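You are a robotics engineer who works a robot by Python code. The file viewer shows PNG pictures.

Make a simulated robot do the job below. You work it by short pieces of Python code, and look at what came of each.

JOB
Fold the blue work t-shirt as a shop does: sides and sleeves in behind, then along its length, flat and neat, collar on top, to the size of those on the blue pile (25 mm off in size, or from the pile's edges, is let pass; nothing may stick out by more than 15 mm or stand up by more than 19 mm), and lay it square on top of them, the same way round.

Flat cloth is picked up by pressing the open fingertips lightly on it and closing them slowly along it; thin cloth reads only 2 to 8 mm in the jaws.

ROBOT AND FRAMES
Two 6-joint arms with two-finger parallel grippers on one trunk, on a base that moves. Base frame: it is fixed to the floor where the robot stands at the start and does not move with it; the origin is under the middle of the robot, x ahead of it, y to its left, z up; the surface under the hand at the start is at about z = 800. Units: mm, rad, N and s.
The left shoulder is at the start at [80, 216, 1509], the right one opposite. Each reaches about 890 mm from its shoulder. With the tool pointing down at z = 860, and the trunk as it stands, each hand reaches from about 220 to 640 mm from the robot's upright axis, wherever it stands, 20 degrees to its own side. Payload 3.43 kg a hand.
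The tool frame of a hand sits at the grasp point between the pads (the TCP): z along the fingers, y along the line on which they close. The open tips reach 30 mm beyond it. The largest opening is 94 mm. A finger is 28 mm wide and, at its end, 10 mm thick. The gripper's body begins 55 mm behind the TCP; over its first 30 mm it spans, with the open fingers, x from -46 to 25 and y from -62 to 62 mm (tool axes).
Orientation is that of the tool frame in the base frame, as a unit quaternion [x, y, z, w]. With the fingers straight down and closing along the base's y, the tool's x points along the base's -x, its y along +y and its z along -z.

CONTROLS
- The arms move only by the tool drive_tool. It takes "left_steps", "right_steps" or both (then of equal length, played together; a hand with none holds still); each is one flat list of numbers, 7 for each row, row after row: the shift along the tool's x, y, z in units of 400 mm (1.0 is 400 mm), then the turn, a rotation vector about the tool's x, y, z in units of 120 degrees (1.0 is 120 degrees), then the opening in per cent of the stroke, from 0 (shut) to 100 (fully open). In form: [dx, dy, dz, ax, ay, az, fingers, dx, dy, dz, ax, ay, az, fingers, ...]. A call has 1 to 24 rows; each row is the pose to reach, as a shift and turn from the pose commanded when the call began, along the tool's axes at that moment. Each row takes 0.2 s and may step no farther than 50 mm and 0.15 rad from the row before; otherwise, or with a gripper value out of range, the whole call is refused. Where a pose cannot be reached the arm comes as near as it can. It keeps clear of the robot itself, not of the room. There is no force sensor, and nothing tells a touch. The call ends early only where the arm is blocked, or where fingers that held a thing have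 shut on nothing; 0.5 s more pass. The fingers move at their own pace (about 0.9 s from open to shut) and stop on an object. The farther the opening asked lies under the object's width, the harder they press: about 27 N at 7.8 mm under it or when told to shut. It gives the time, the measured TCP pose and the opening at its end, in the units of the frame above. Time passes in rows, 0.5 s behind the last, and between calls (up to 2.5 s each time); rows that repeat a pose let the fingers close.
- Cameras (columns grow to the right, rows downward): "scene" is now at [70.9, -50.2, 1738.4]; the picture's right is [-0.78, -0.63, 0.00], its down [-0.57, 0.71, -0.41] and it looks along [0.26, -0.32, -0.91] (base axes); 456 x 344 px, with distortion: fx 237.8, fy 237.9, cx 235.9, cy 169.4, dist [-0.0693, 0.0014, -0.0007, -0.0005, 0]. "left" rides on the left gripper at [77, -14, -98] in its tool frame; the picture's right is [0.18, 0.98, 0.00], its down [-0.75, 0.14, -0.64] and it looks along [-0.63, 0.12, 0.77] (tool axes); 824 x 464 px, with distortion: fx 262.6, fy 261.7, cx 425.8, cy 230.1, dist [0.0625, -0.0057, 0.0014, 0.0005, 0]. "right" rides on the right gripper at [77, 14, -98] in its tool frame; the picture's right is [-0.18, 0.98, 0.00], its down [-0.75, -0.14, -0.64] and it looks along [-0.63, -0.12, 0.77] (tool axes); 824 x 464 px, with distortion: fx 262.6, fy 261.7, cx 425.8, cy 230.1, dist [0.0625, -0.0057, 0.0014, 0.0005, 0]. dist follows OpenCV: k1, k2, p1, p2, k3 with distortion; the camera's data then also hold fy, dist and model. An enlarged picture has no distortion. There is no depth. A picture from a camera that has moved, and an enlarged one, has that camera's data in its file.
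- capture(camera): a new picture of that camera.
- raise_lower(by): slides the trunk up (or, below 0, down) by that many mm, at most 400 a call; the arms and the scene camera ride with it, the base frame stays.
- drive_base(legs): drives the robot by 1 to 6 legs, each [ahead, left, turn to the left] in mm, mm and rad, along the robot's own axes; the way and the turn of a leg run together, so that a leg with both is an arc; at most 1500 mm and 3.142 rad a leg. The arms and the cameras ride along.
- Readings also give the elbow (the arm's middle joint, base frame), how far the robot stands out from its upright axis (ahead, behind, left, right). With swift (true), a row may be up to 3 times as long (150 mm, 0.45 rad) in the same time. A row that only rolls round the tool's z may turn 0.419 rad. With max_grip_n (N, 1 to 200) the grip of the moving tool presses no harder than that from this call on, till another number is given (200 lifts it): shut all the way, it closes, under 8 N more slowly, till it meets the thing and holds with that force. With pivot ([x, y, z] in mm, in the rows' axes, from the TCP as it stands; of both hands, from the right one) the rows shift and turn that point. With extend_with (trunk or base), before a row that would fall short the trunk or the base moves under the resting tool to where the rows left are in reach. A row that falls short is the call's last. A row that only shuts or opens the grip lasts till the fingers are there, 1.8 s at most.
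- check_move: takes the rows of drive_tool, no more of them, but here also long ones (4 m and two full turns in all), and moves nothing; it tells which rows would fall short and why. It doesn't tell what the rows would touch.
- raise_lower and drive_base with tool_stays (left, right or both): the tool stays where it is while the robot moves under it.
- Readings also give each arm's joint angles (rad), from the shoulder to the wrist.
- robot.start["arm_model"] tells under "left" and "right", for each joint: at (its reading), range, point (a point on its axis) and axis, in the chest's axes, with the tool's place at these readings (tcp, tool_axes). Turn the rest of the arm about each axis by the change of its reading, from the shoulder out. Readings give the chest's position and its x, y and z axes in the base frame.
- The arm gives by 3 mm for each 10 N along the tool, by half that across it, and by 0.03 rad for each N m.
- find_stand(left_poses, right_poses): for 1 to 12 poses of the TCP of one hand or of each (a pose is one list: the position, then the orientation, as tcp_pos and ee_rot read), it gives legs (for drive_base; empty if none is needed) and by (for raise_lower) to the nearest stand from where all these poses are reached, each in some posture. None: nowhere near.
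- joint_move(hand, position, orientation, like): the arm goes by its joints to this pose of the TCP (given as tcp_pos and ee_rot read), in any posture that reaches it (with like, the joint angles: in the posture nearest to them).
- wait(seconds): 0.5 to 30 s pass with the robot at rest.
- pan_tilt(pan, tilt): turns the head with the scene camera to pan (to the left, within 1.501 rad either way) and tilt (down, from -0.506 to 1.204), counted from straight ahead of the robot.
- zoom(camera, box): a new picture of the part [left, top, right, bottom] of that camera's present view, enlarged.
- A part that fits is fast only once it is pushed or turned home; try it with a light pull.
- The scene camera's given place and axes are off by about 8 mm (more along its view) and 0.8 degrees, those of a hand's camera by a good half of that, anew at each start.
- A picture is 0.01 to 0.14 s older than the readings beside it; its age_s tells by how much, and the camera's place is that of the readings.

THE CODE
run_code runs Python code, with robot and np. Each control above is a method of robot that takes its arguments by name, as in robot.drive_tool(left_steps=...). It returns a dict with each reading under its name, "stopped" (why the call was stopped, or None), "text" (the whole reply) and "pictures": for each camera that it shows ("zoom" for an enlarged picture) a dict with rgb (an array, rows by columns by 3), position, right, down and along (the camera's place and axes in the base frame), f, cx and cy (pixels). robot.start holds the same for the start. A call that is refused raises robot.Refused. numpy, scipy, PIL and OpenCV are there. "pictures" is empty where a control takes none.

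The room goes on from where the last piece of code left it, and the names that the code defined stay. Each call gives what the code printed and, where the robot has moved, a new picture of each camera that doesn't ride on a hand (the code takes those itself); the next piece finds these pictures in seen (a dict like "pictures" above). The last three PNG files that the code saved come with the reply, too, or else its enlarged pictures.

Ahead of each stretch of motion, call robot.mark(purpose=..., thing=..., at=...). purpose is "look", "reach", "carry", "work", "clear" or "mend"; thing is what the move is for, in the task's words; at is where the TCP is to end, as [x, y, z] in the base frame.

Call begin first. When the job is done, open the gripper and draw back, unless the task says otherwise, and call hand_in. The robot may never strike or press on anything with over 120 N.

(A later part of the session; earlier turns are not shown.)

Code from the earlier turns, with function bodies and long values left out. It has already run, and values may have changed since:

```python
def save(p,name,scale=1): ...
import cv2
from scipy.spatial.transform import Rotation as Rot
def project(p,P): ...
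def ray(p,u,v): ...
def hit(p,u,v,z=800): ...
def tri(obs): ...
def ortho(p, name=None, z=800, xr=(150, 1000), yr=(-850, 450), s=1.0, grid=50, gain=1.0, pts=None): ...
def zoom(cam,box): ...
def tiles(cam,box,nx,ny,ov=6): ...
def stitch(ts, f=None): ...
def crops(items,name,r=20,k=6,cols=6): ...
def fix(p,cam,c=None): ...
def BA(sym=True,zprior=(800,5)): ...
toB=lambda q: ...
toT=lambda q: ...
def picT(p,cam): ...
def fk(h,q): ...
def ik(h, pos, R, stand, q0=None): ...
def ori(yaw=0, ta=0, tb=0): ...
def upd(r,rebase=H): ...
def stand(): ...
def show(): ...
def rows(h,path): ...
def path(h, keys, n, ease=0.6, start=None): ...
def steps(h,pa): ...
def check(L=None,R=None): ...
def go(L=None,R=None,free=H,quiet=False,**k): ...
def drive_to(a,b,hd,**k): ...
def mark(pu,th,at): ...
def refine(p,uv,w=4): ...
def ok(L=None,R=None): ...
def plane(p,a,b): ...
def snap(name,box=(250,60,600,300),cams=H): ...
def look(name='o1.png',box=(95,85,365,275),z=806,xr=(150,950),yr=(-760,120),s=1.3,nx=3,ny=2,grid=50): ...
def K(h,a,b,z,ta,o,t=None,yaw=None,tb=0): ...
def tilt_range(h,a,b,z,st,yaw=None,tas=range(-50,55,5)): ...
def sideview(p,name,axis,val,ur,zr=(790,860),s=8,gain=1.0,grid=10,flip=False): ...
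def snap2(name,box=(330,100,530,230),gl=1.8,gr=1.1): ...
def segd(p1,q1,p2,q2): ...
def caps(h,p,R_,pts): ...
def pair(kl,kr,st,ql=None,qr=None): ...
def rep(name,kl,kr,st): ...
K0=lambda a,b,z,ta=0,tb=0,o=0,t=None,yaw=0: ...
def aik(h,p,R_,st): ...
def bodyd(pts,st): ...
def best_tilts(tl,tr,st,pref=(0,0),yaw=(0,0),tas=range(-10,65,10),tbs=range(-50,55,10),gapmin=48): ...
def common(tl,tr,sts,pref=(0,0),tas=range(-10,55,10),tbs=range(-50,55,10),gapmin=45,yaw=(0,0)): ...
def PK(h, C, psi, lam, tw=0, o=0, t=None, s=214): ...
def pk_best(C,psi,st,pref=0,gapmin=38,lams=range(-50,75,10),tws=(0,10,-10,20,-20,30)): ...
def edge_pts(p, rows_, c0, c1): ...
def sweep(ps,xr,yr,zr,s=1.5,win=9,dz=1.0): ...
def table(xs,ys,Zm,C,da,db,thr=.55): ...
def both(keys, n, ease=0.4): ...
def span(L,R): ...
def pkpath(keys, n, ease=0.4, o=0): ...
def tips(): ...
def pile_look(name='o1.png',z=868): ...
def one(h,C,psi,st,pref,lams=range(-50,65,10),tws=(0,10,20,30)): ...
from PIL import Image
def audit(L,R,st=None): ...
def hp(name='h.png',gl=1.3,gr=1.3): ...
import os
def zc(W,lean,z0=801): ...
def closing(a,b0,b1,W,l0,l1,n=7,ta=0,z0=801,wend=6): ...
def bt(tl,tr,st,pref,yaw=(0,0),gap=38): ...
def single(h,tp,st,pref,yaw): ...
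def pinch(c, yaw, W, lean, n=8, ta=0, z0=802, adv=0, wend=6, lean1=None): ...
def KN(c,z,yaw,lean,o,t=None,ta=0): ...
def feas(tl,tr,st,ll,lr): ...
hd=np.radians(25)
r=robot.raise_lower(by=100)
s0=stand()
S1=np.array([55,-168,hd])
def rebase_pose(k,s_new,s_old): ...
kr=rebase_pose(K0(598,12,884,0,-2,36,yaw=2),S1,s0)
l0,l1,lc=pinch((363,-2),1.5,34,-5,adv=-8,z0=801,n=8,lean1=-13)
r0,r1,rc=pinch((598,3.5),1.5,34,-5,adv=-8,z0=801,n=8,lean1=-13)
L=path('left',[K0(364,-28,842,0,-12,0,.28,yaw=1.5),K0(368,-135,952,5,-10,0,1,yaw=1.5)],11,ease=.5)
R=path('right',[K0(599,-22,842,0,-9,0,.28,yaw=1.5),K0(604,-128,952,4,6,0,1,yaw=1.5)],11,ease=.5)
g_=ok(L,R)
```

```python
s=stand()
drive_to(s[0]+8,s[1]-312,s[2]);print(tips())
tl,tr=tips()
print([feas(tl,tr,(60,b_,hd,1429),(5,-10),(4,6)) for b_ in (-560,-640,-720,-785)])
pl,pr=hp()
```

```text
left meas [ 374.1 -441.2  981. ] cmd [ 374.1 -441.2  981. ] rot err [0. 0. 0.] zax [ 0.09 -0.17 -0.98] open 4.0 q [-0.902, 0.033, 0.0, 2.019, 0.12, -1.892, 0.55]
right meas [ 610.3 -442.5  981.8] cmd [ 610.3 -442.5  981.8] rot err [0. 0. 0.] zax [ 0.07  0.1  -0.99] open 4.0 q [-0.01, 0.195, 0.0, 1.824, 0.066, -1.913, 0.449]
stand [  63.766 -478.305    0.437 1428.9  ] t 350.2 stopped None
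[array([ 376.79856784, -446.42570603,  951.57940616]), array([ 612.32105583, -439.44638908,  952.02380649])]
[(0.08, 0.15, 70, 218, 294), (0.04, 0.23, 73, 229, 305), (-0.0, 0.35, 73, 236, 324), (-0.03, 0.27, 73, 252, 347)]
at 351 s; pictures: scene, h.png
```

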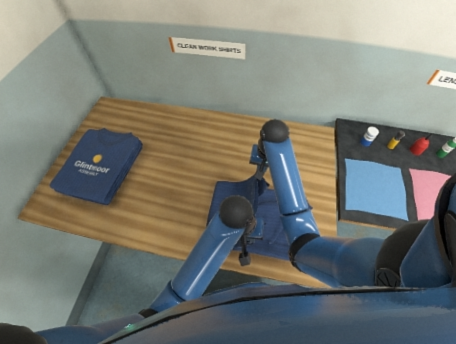

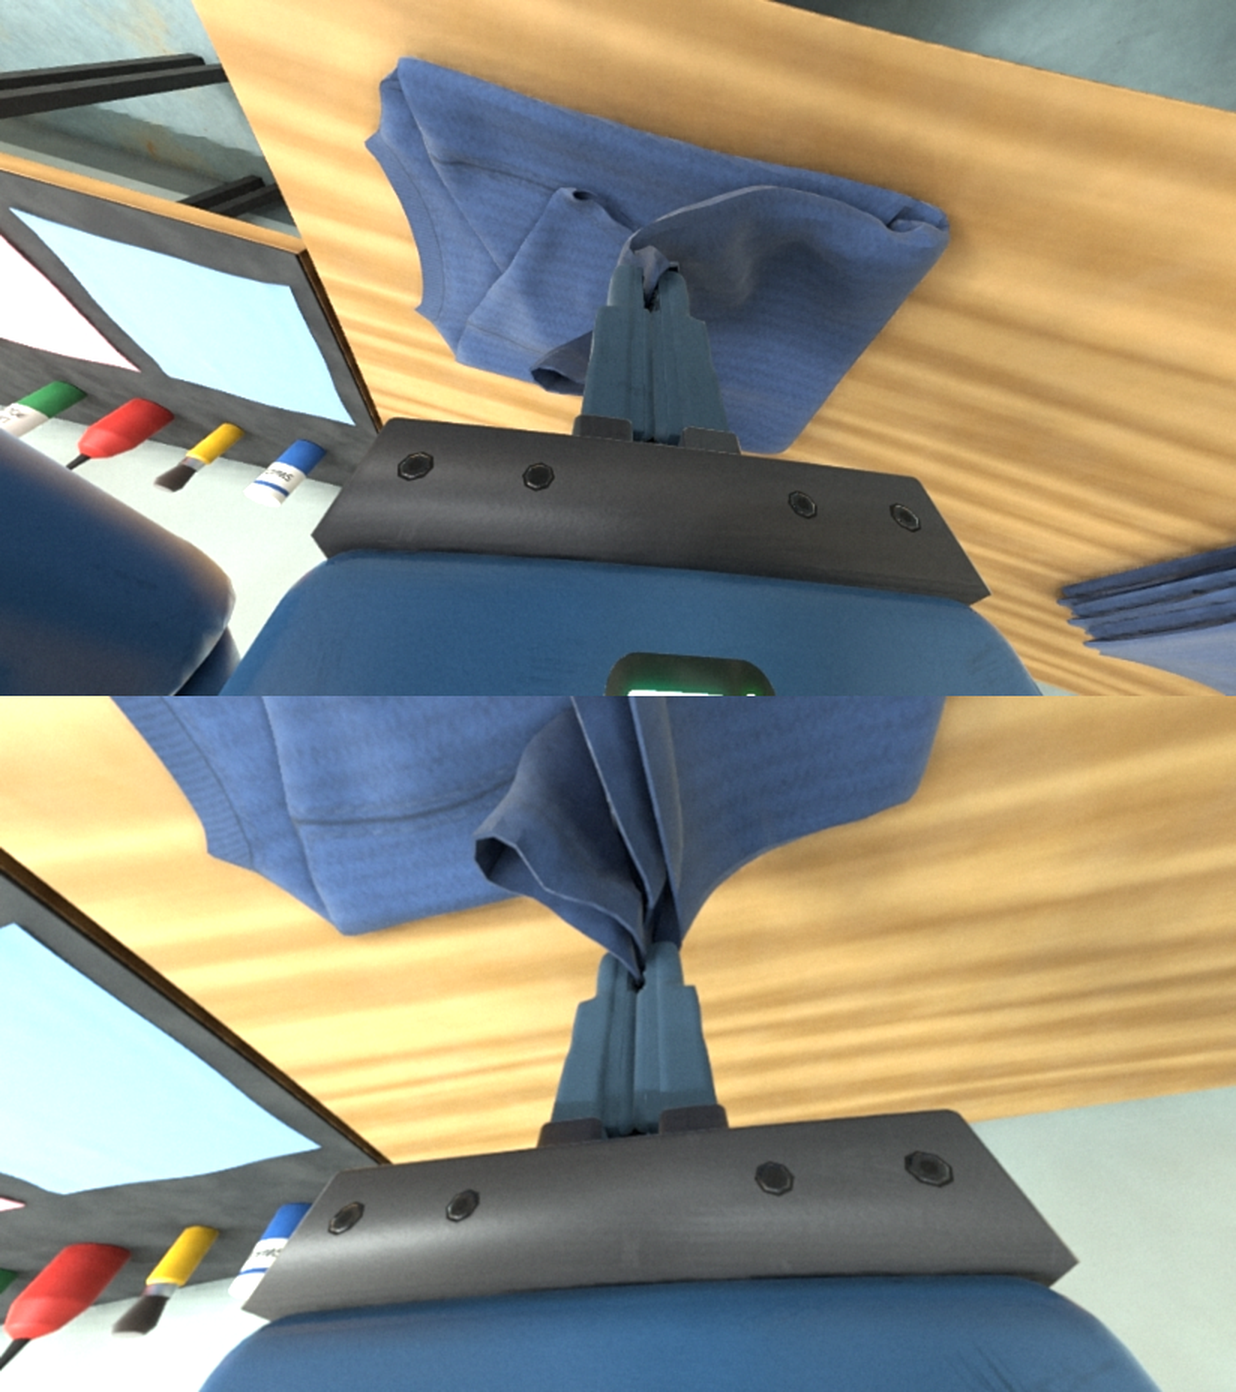

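```python
for a1,b1,h1 in [(30,-785,25),(10,-785,25),(20,-800,32),(0,-790,28),(30,-810,35)]:
    print(a1,b1,h1,[feas(tl,tr,(63.8+(a1-63.8)*f,-478+(b1+478)*f,np.radians(25+(h1-25)*f),1429),(5,-10),(4,6))[:3] for f in (.5,.75,1)])
    se=(a1,b1,np.radians(h1),1429)
    print('     lay',feas((379,-610,820),(618,-602,820),se,(0,15),(0,15)),'pinch',feas((375,-630,806),(622,-624,806),se,(0,8),(0,8)),feas((375,-612,806),(622,-606,806),se,(0,20),(0,20)))
```

```text
30 -785 25 [(0.04, 0.24, 73), (0.01, 0.37, 73), (-0.01, 0.1, 73)]
     lay (0.32, 0.46, 43, 214, 333) pinch (0.38, 0.36, 54, 215, 341) (0.34, 0.41, 46, 208, 336)
Traceback (most recent call last):
  File "code137", line 3, in <module>
    print(a1,b1,h1,[feas(tl,tr,(63.8+(a1-63.8)*f,-478+(b1+478)*f,np.radians(25+(h1-25)*f),1429),(5,-10),(4,6))[:3] for f in (.5,.75,1)])
                    ~~~~~~~~~~~~~~~~~~~~~~~~~~~~~~~~~~~~~~~~~~~~~~~~~~~~~~~~~~~~~~~~~~~~~~~~~~~~~~~~~~~~~~~~~~^^^^
TypeError: 'NoneType' object is not subscriptable
at 351 s; pictures: none, as the robot has not moved
```

```python
st=stand()
for ll,lr in [((5,-10),(3,10)),((5,-10),(0,15)),((6,-12),(3,14)),((4,-8),(2,18))]:
    tl2,tr2=(378,-490,912),(614,-483,912)
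    print(ll,lr,feas(tl2,tr2,st,ll,lr),[feas(tl2,tr2,(63.8+(45-63.8)*f,-478+(-785+478)*f,hd,1429),ll,lr) for f in (.5,1)])
```

```text
(5, -10) (3, 10) (0.26, 0.21, 36, 182, 276) [(0.19, 0.32, 78, 224, 297), (0.12, 0.4, 78, 241, 340)]
(5, -10) (0, 15) (0.26, 0.19, 42, 182, 283) [(0.19, 0.33, 88, 224, 302), (0.12, 0.43, 88, 241, 343)]
(6, -12) (3, 14) (0.29, 0.23, 43, 184, 275) [(0.22, 0.36, 85, 225, 294), (0.13, 0.49, 85, 241, 335)]
(4, -8) (2, 18) (0.22, 0.24, 42, 181, 277) [(0.17, 0.38, 82, 222, 294), (0.11, 0.54, 82, 240, 333)]
at 351 s; pictures: none, as the robot has not moved
```

```python
L=path('left',[K0(378,-490,912,5,-10,0,1,yaw=1.5)],5,ease=.6)
R=path('right',[K0(614,-483,912,1,15,0,1,yaw=1.5)],5,ease=.6)
g_=ok(L,R)
if g_:
    go(L,R,free=(),quiet=True)
    drive_to(45,-785,hd,tool_stays='both');print(tips())
    pl,pr=hp()
    PL=picT(zoom('left',(220,20,660,280)),'left');PR=picT(zoom('right',(120,0,560,260)),'right')
    ims=[]
    for P,xr in ((PL,(330,520)),(PR,(490,680))):
        ortho(P,'a.png',z=812,xr=xr,yr=(-700,-480),s=4,grid=20,gain=1.4);ims.append(np.array(Image.open('a.png')))
    Image.fromarray(np.hstack(ims)).save('o1.png');os.remove('a.png')
```

```text
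[('left', 18.4, 0.001), ('right', 19.8, 0.053)] left hand would fall short: row 5 (row 5: the arm would meet the robot's body; short by 7.0 mm and 0.0 rad; no clear posture reaches the last pose from here; it does with the base -100.0 mm ahead and 0.0 to the left; it does with the tool turned by [-0.262, 0.035, -0.017] rad about the base axes; with extend_with the robot looks for a place from which the rows are in reach)
at 351 s; pictures: scene
```

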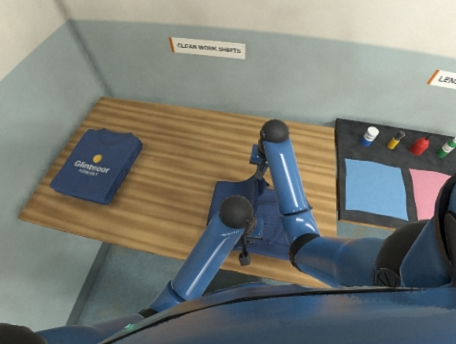

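```python
L=path('left',[K0(378,-474,920,5,-10,0,1,yaw=1.5)],4,ease=.6)
R=path('right',[K0(614,-467,920,2,13,0,1,yaw=1.5)],4,ease=.6)
g_=ok(L,R);print(feas((378,-474,920),(614,-467,920),(45,-785,hd,1429),(5,-10),(2,13)))
if g_:
    go(L,R,free=(),quiet=True)
    drive_to(45,-785,hd,tool_stays='both');print(tips())
    pl,pr=hp()
    PL=picT(zoom('left',(220,20,660,280)),'left');PR=picT(zoom('right',(120,0,560,260)),'right')
    ims=[]
    for P,xr in ((PL,(330,520)),(PR,(490,680))):
        ortho(P,'a.png',z=812,xr=xr,yr=(-700,-480),s=4,grid=20,gain=1.4);ims.append(np.array(Image.open('a.png')))
    Image.fromarray(np.hstack(ims)).save('o1.png');os.remove('a.png')
```

```text
[('left', 14.5, 0.001), ('right', 15.6, 0.045)] every row is in reach
(0.09, 0.37, 82, 245, 345)
left meas [ 375.5 -465.7  949.6] cmd [ 375.5 -465.7  949.6] rot err [0. 0. 0.] zax [ 0.09 -0.17 -0.98] open 4.0 q [-0.086, 0.019, 0.0, 1.932, 0.206, -1.92, -0.241]
right meas [ 613.4 -471.1  949.6] cmd [ 613.4 -471.1  949.6] rot err [0. 0. 0.] zax [ 0.03  0.23 -0.97] open 4.0 q [-0.38, 0.705, 0.0, 0.895, 0.134, -1.408, 0.789]
stand [  45.292 -781.076    0.437 1428.9  ] t 358.6 stopped None
[array([ 378.22781372, -470.84081656,  920.16870928]), array([ 614.30616261, -464.28508327,  920.40657901])]
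at 359 s; pictures: scene, h.png, o1.png
```

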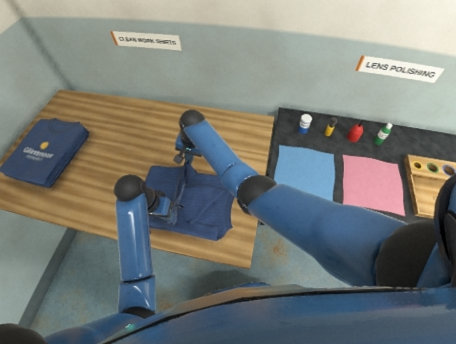

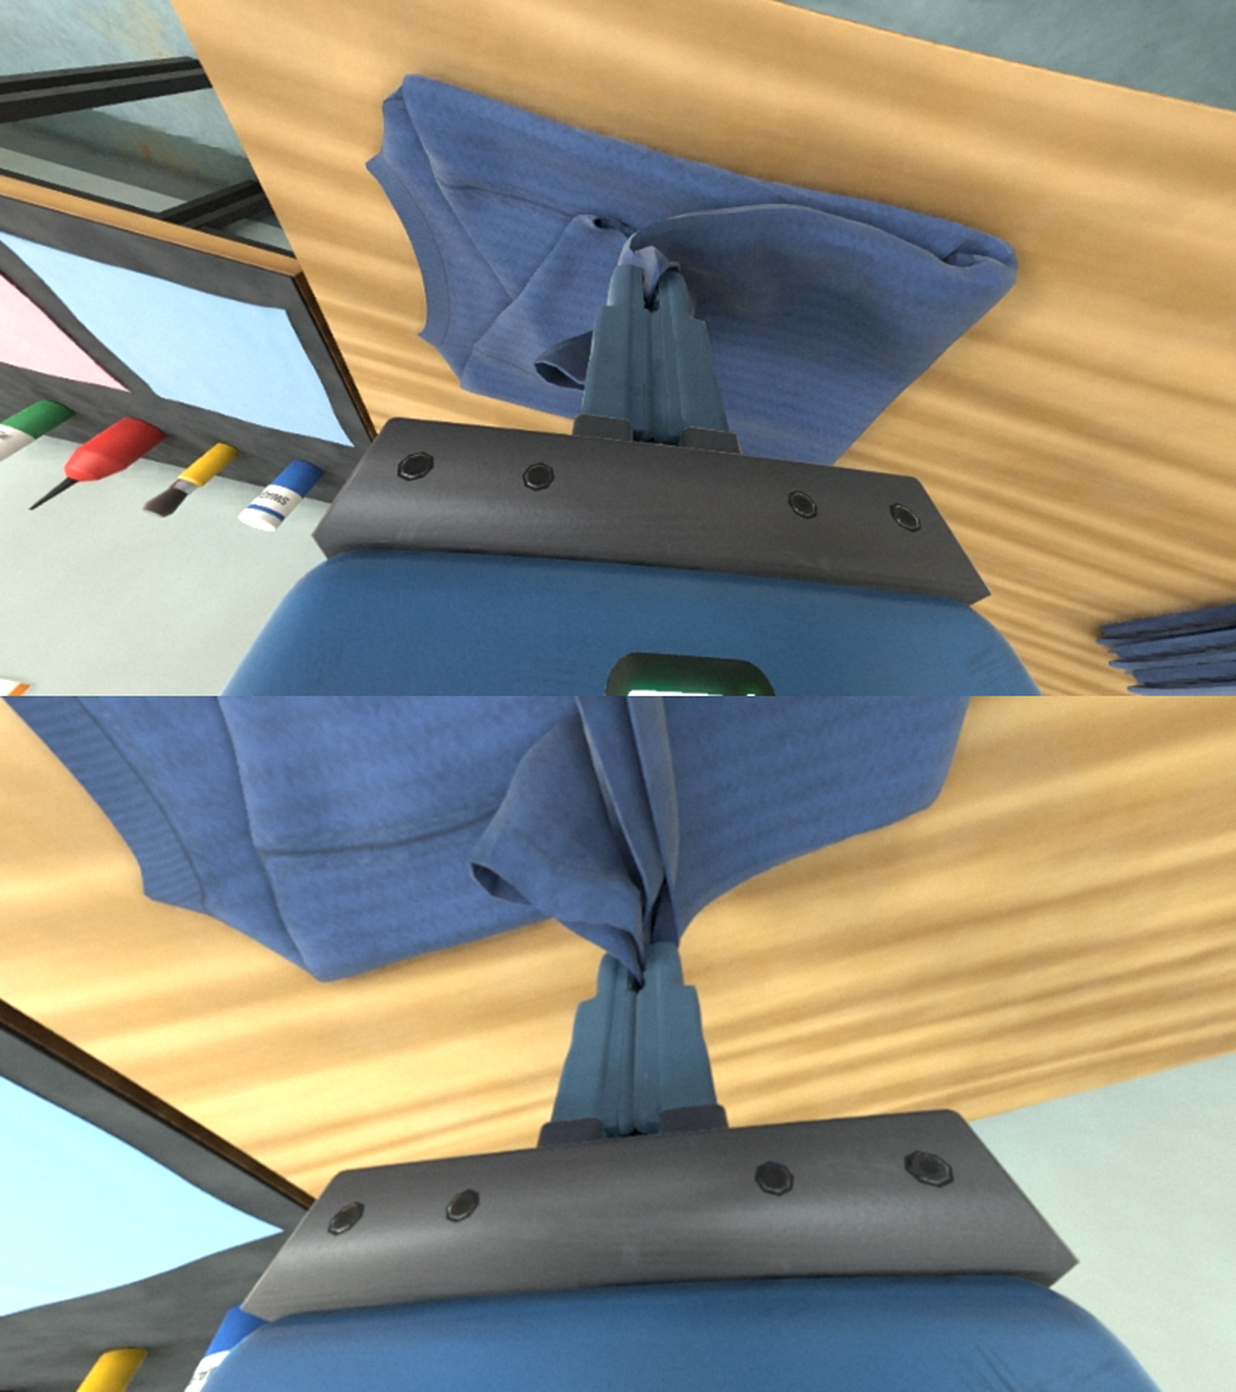

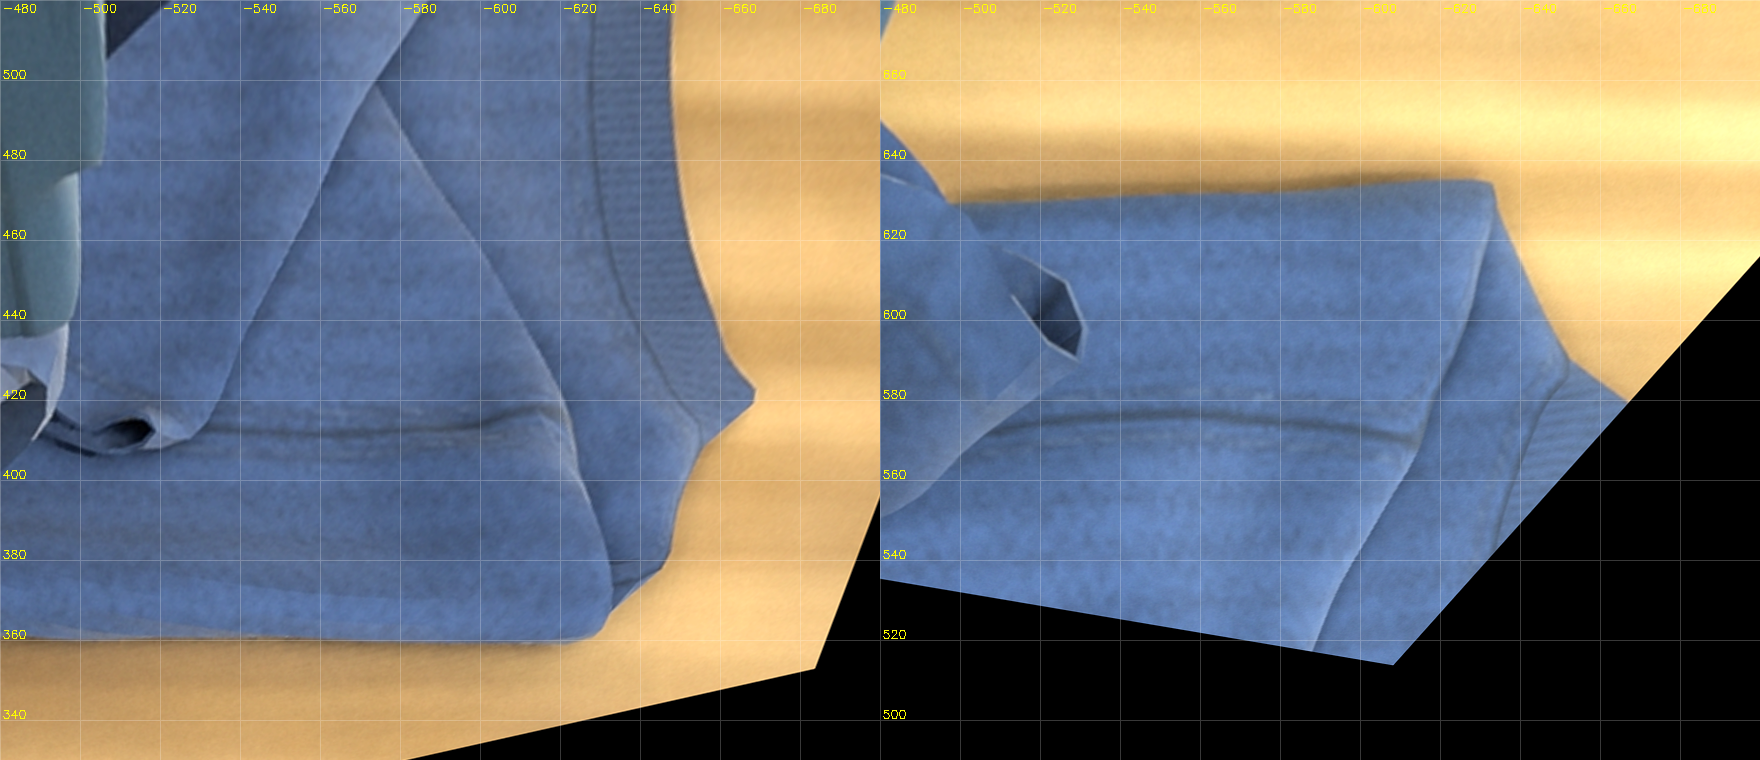

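```python
L=path('left',[K0(379,-538,878,2,2,0,.5,yaw=1.5),K0(379,-596,832,0,14,0,1,yaw=1.5)],10,ease=.6)
R=path('right',[K0(615,-532,878,1,14,0,.5,yaw=1.5),K0(616,-591,832,0,14,0,1,yaw=1.5)],10,ease=.6)
g_=ok(L,R)
mark('work','blue work t-shirt: fold along its length',(379,-603,861))
if g_:
    go(L,R,free=())
    S=look('o1.png',box=(125,140,260,270),z=820,xr=(320,680),yr=(-700,-260),s=2.6,nx=3,ny=3,grid=25)
    pl,pr=hp()
```

```text
[('left', 25.7, 0.067), ('right', 24.4, 0.006)] every row is in reach
left meas [ 379.4 -603.2  861.3] cmd [ 379.  -603.3  861.1] rot err [-0.005 -0.    -0.001] zax [ 0.    0.24 -0.97] open 4.0 q [-0.714, 0.026, 0.0, 1.639, -0.234, -1.726, 0.272]
right meas [ 616.2 -598.2  860.3] cmd [ 616.  -598.3  861.1] rot err [ 0.001  0.    -0.001] zax [-0.    0.24 -0.97] open 4.0 q [-0.188, 0.44, 0.0, 1.068, 0.202, -1.367, 0.574]
stand [  45.853 -780.785    0.437 1428.9  ] t 361.1 stopped None
at 363 s; pictures: scene, o1.png, h.png
```

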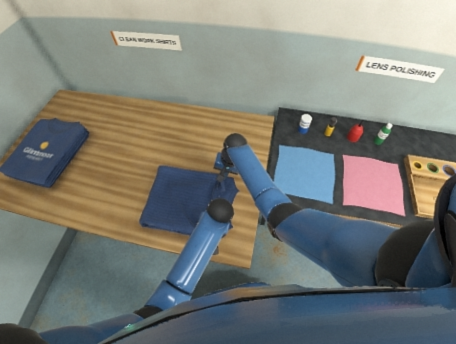

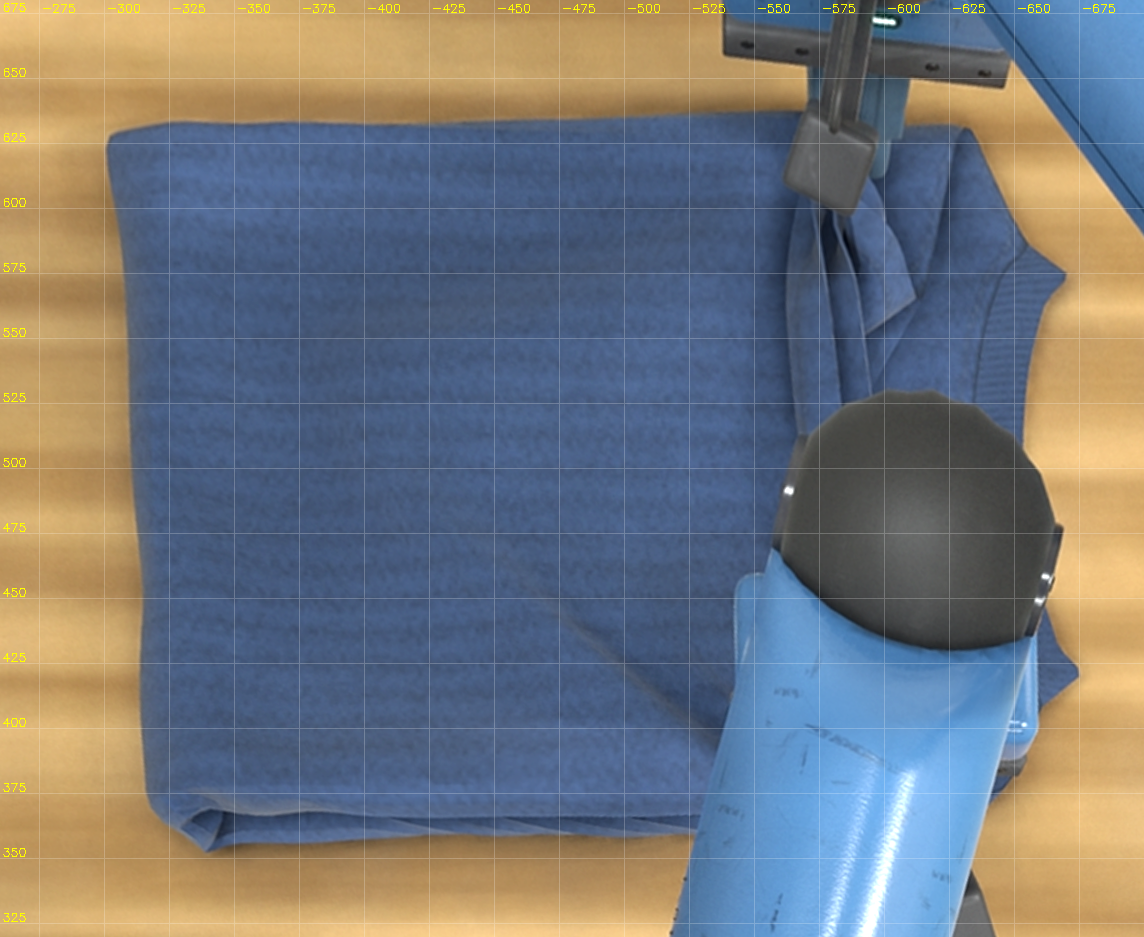

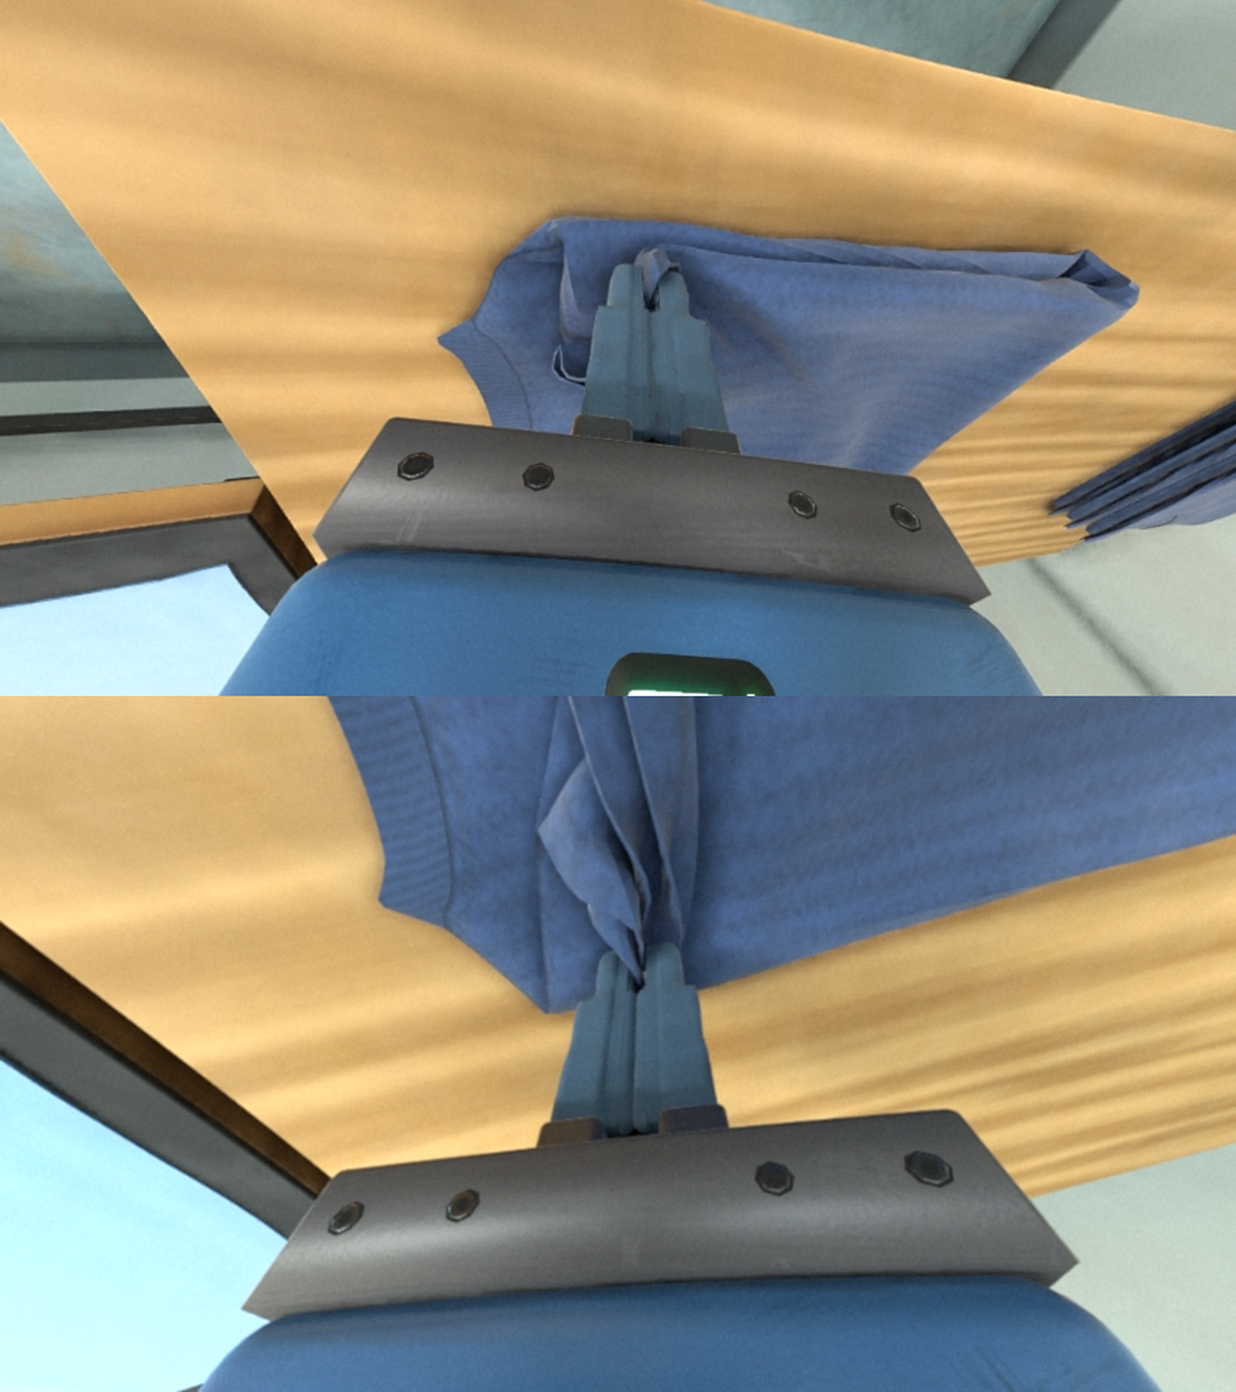

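```python
def hemend(a,b):
    return [K0(a,b+5,826,0,22,0,.2,yaw=1.5),K0(a,b,821,0,28,0,.38,yaw=1.5),K0(a,b-8,826,0,28,26,.62,yaw=1.5),K0(a,b-20,852,0,20,40,.82,yaw=1.5),K0(a,b-14,872,0,10,44,1,yaw=1.5)]
L=path('left',hemend(378,-615),18,ease=.2)
R=path('right',hemend(617,-611),18,ease=.2)
g_=ok(L,R);print([x[2] for x in audit(L,R)]);print([round(x[2]) for x in L])
if g_:
    go(L,R)
    S=look('o2.png',box=(125,140,260,270),z=820,xr=(320,680),yr=(-700,-260),s=2.6,nx=3,ny=3,grid=25)
    zl=zoom('left',(300,60,600,260));zr=zoom('right',(280,20,580,220));PL=picT(zl,'left');PR=picT(zr,'right')
    ims=[]
    for P,xr in ((PL,(335,455)),(PR,(535,655))):
        ortho(P,'a.png',z=815,xr=xr,yr=(-685,-560),s=6,grid=10,gain=1.5);ims.append(np.array(Image.open('a.png')))
    Image.fromarray(np.hstack(ims)).save('o1.png');os.remove('a.png')
    Image.fromarray(np.vstack([cv2.resize(np.clip(z['rgb']*g,0,255).astype(np.uint8),(1200,670),interpolation=cv2.INTER_CUBIC) for z,g in((zl,1.6),(zr,1.4))])).save('z.png')
```

```text
[('left', 10.3, 0.047), ('right', 10.3, 0.047)] every row is in reach
[45, 42, 39, 35, 33, 30, 28, 27, 25, 24, 23, 23, 22, 23, 26, 30, 35, 39]
[0, 0, 0, 0, 0, 0, 0, 6, 13, 20, 27, 31, 35, 39, 41, 42, 43, 44]
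left meas [ 378.4 -634.2  901.3] cmd [ 378.  -634.2  901.5] rot err [-0.004  0.    -0.006] zax [ 0.    0.17 -0.99] open 44.9 q [-0.759, 0.044, 0.0, 1.752, -0.169, -1.847, 0.3]
right meas [ 616.7 -630.4  901.6] cmd [ 617.  -630.2  901.5] rot err [ 0.003 -0.004 -0.001] zax [ 0.    0.18 -0.98] open 44.9 q [-0.159, 0.387, 0.0, 1.286, 0.145, -1.569, 0.578]
stand [  45.718 -781.212    0.437 1428.9  ] t 367.6 stopped None
at 368 s; pictures: scene, o2.png, o1.png, z.png
```

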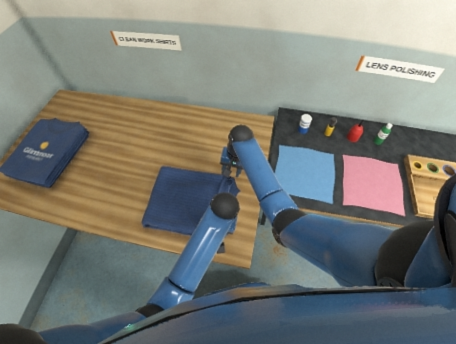

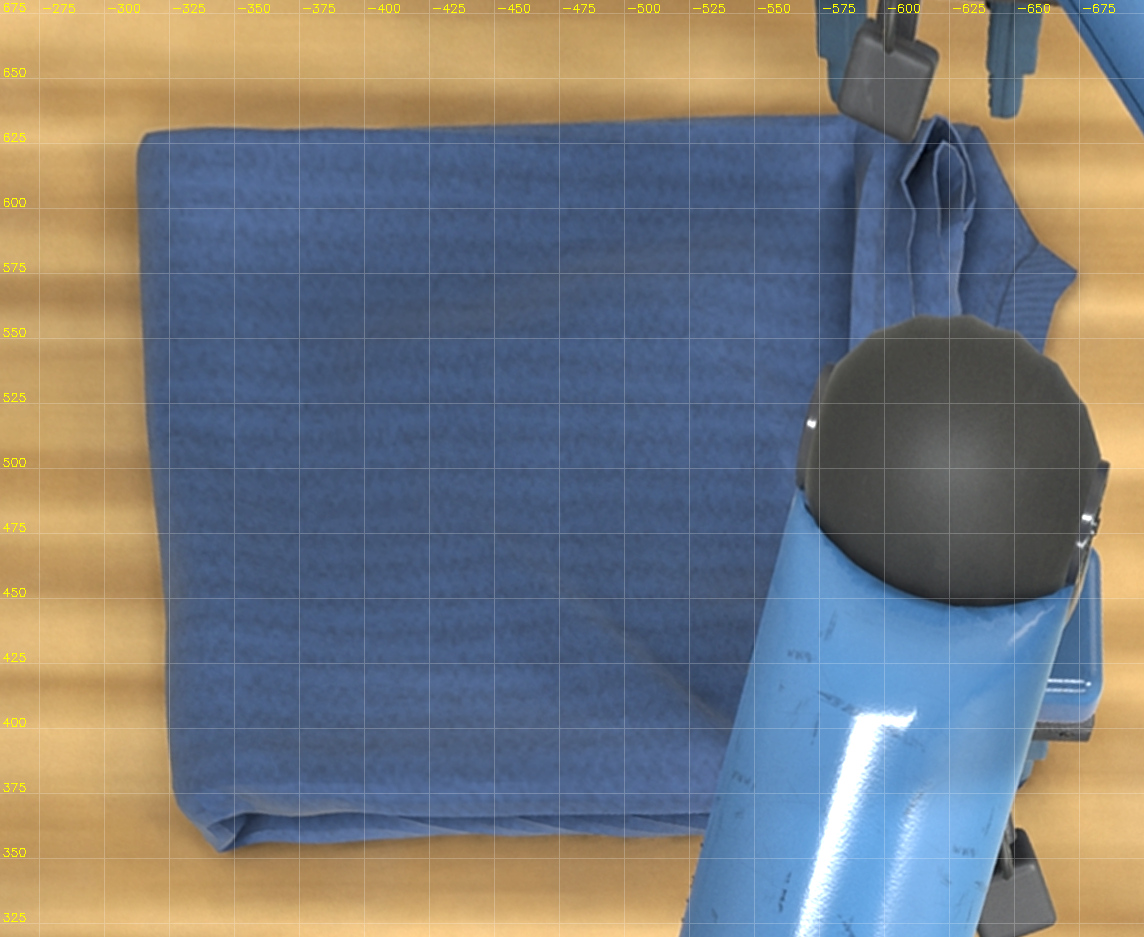

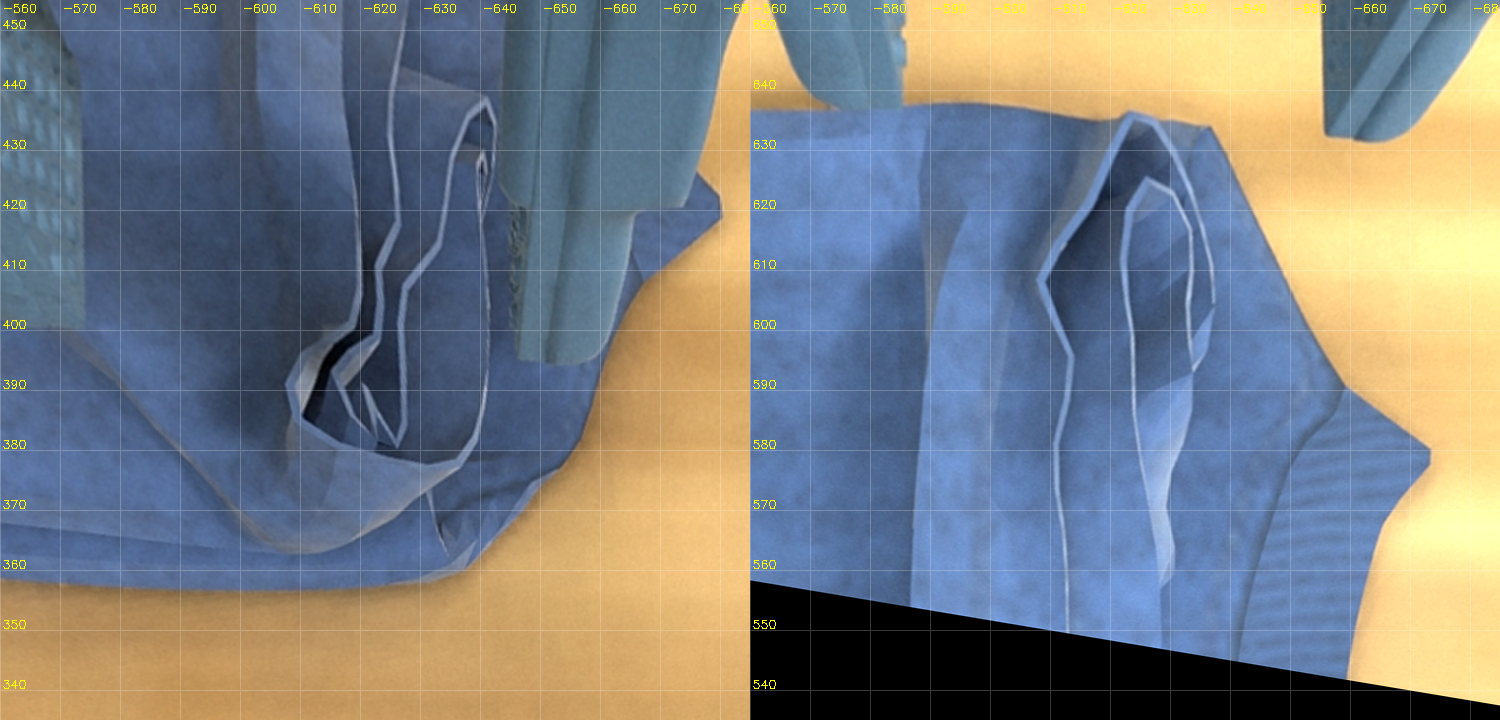

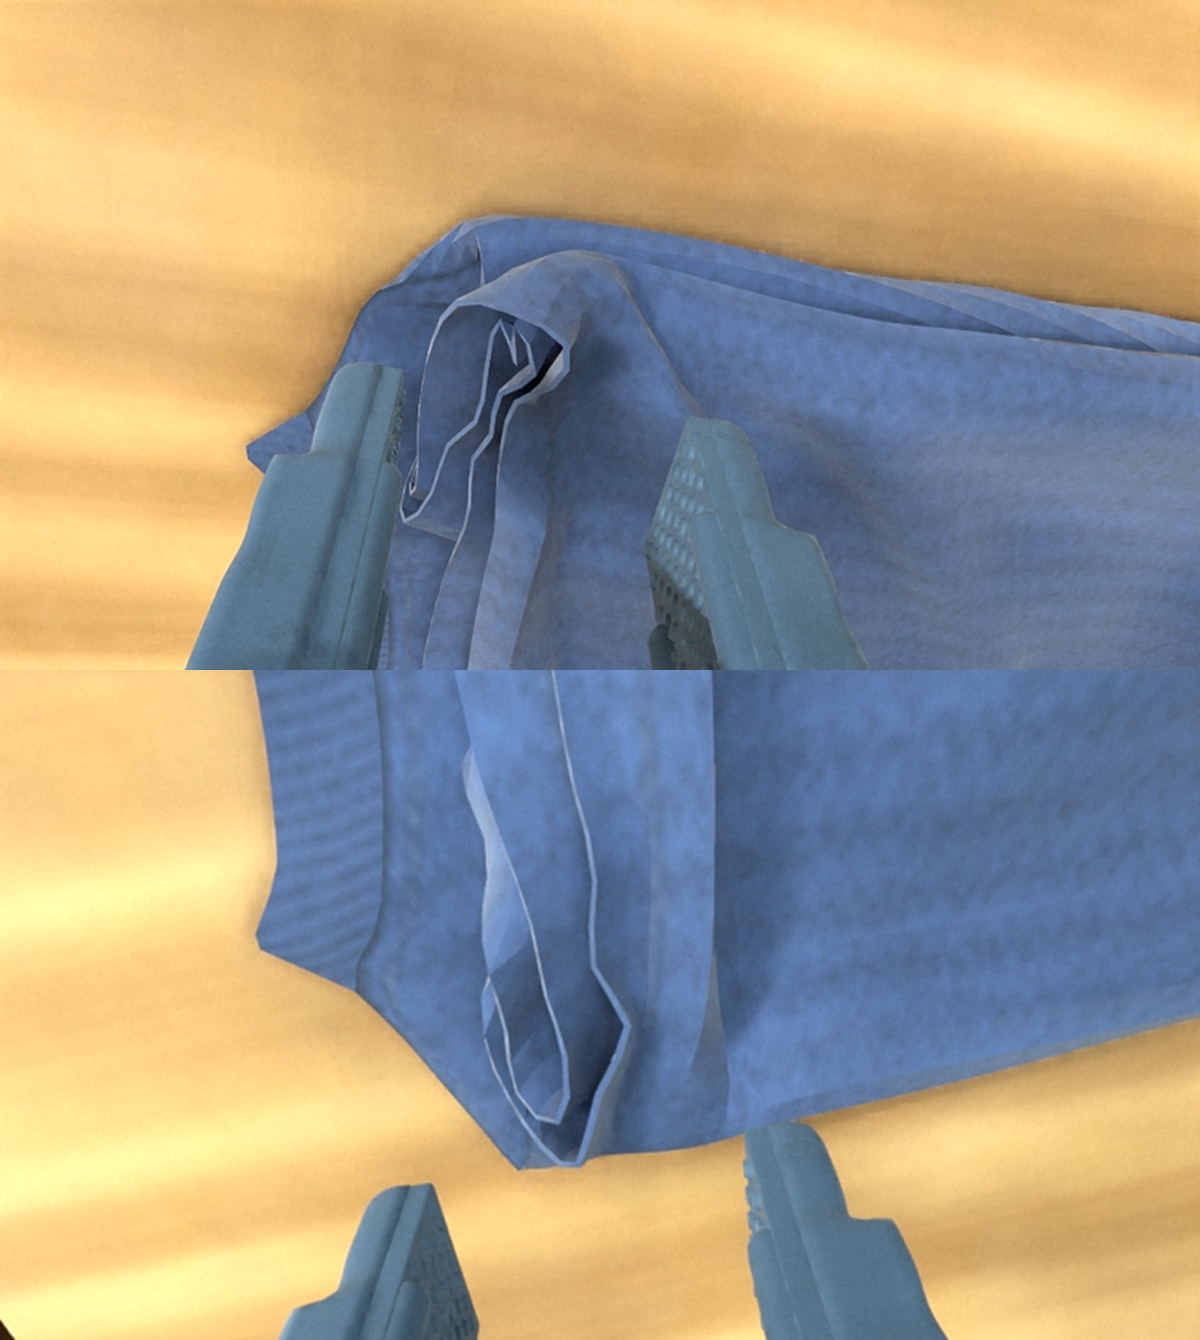

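```python
def cornergrip(P0,phi,W,l0,l1,d_out=-8,d_end=27.5,n=9,z0=801):
    nn=np.array([-np.sin(np.radians(phi)),np.cos(np.radians(phi))]);dc=d_out+W/2*np.cos(np.radians(l0))
    return pinch(np.array(P0)+dc*nn,phi,W,l0,adv=d_end-dc,z0=z0,n=n,lean1=l1,wend=9)
def feasK(pl_,pr_,st):
    st=np.array(st,float);ol,or_=aik('left',pl_[0],pl_[1],st),aik('right',pr_[0],pr_[1],st)
    if not(ol and or_): return (ol is not None,or_ is not None)
    g=min(segd(x[0],x[1],y[0],y[1])-x[2]-y[2] for x in caps('left',pl_[0],pl_[1],ol[1]) for y in caps('right',pr_[0],pr_[1],or_[1]))
    return round(float(ol[0]),2),round(float(or_[0]),2),int(g),int(bodyd(ol[1],st))
st=stand()
for phi,l0_,l1_ in [(38,20,22),(38,14,20),(30,16,20),(25,16,20),(30,12,18)]:
    a_,b_,c_=cornergrip((359,-634),-phi,58,l0_,l1_,d_out=-9);d_,e_,f_=cornergrip((633.7,-638),phi,58,l0_,l1_)
    L=path('left',[b_+(.6,),a_+(1,)],9,ease=.6)+c_;R=path('right',[e_+(.6,),d_+(1,)],9,ease=.6)+f_
    print(phi,l0_,l1_,feasK(a_,d_,st),feasK(c_[-1],f_[-1],st));ok(L,R)
```

```text
38 20 22 (0.5, 0.25, 97, 201) (0.54, 0.18, 107, 202)
[('left', 11.0, 0.207), ('right', 11.0, 0.194)] every row is in reach
38 14 20 (0.48, 0.29, 94, 209) (0.53, 0.2, 103, 205)
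[('left', 11.3, 0.202), ('right', 11.3, 0.189)] every row is in reach
30 16 20 (0.45, 0.33, 87, 206) (0.49, 0.26, 94, 204)
[('left', 11.2, 0.163), ('right', 11.2, 0.15)] every row is in reach
25 16 20 (0.43, 0.36, 84, 206) (0.46, 0.3, 89, 204)
[('left', 11.2, 0.138), ('right', 11.2, 0.125)] every row is in reach
30 12 18 (0.44, 0.34, 90, 210) (0.48, 0.28, 93, 206)
[('left', 11.4, 0.16), ('right', 11.4, 0.147)] every row is in reach
at 368 s; pictures: scene
```

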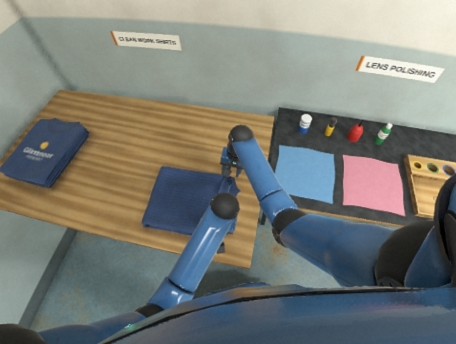

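```python
a_,b_,cL=cornergrip((359.5,-634.5),-36,58,17,21,d_out=-9,d_end=26.5);d_,e_,cR=cornergrip((633.7,-638),37,58,17,21,d_end=26.5)
up_=lambda k,dz:(k[0]+np.array([0,0,dz]),k[1],k[2])
L=path('left',[up_(a_,36)+(.62,),a_+(1,)],12,ease=.5);R=path('right',[up_(d_,36)+(.62,),d_+(1,)],12,ease=.5)
g_=ok(L,R)
mark('reach','blue work t-shirt: shoulder corners through all layers',cR[-1][0])
if g_:
    go(L,R,free=())
    zs=snap2('z.png',box=(300,80,560,240),gl=1.7,gr=1.4)
```

```text
[('left', 8.8, 0.131), ('right', 8.8, 0.126)] every row is in reach
left meas [ 365.1 -626.   840.5] cmd [ 365.4 -626.4  840.2] rot err [ 0.002 -0.     0.007] zax [ 0.17  0.24 -0.96] open 58.0 q [-0.824, -0.077, 0.0, 1.676, -0.291, -1.529, -0.234]
right meas [ 627.8 -628.9  840.4] cmd [ 627.1 -629.2  840.2] rot err [-0.001  0.002  0.001] zax [-0.18  0.23 -0.96] open 58.0 q [-0.091, 0.565, 0.0, 0.784, 0.3, -1.395, -0.178]
stand [  45.656 -780.816    0.437 1428.9  ] t 370.3 stopped None
at 370 s; pictures: scene, z.png
```

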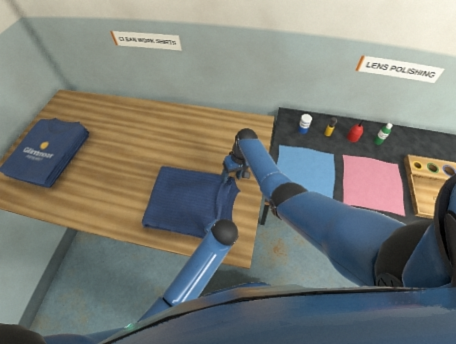

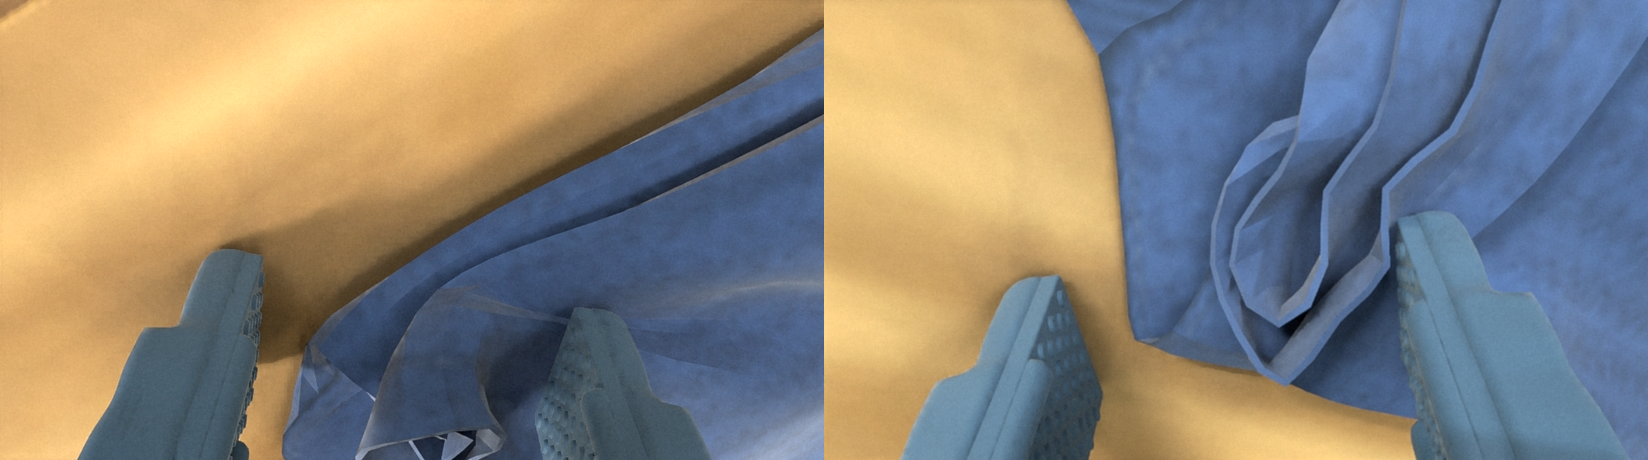

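```python
_,_,cL=cornergrip((359.5,-634.5),-36,58,17,21,d_out=-9,d_end=26,n=11,z0=800.2);_,_,cR=cornergrip((633.7,-638),37,58,17,21,d_end=26,n=11,z0=800.2)
g_=ok(cL,cR)
if g_:
    go(cL,cR,free=())
    zs=snap2('z.png',box=(320,90,530,230),gl=1.7,gr=1.4)
    S=look('o2.png',box=(125,140,260,270),z=820,xr=(320,680),yr=(-700,-260),s=2.6,nx=3,ny=3,grid=25)
```

```text
[('left', 1.5, 0.008), ('right', 1.5, 0.008)] every row is in reach
left meas [ 368.7 -622.3  837. ] cmd [ 368.5 -622.2  832.3] rot err [ 0.013 -0.01   0.001] zax [ 0.22  0.3  -0.93] open 8.0 q [-0.853, -0.079, 0.0, 1.646, -0.374, -1.491, -0.195]
right meas [ 624.4 -625.3  834.8] cmd [ 624.5 -625.8  832.3] rot err [-0.     0.001  0.002] zax [-0.22  0.29 -0.93] open 6.3 q [-0.075, 0.595, 0.0, 0.691, 0.374, -1.358, -0.229]
stand [  44.008 -781.279    0.437 1428.9  ] t 373.0 stopped None
at 373 s; pictures: scene, z.png, o2.png
```

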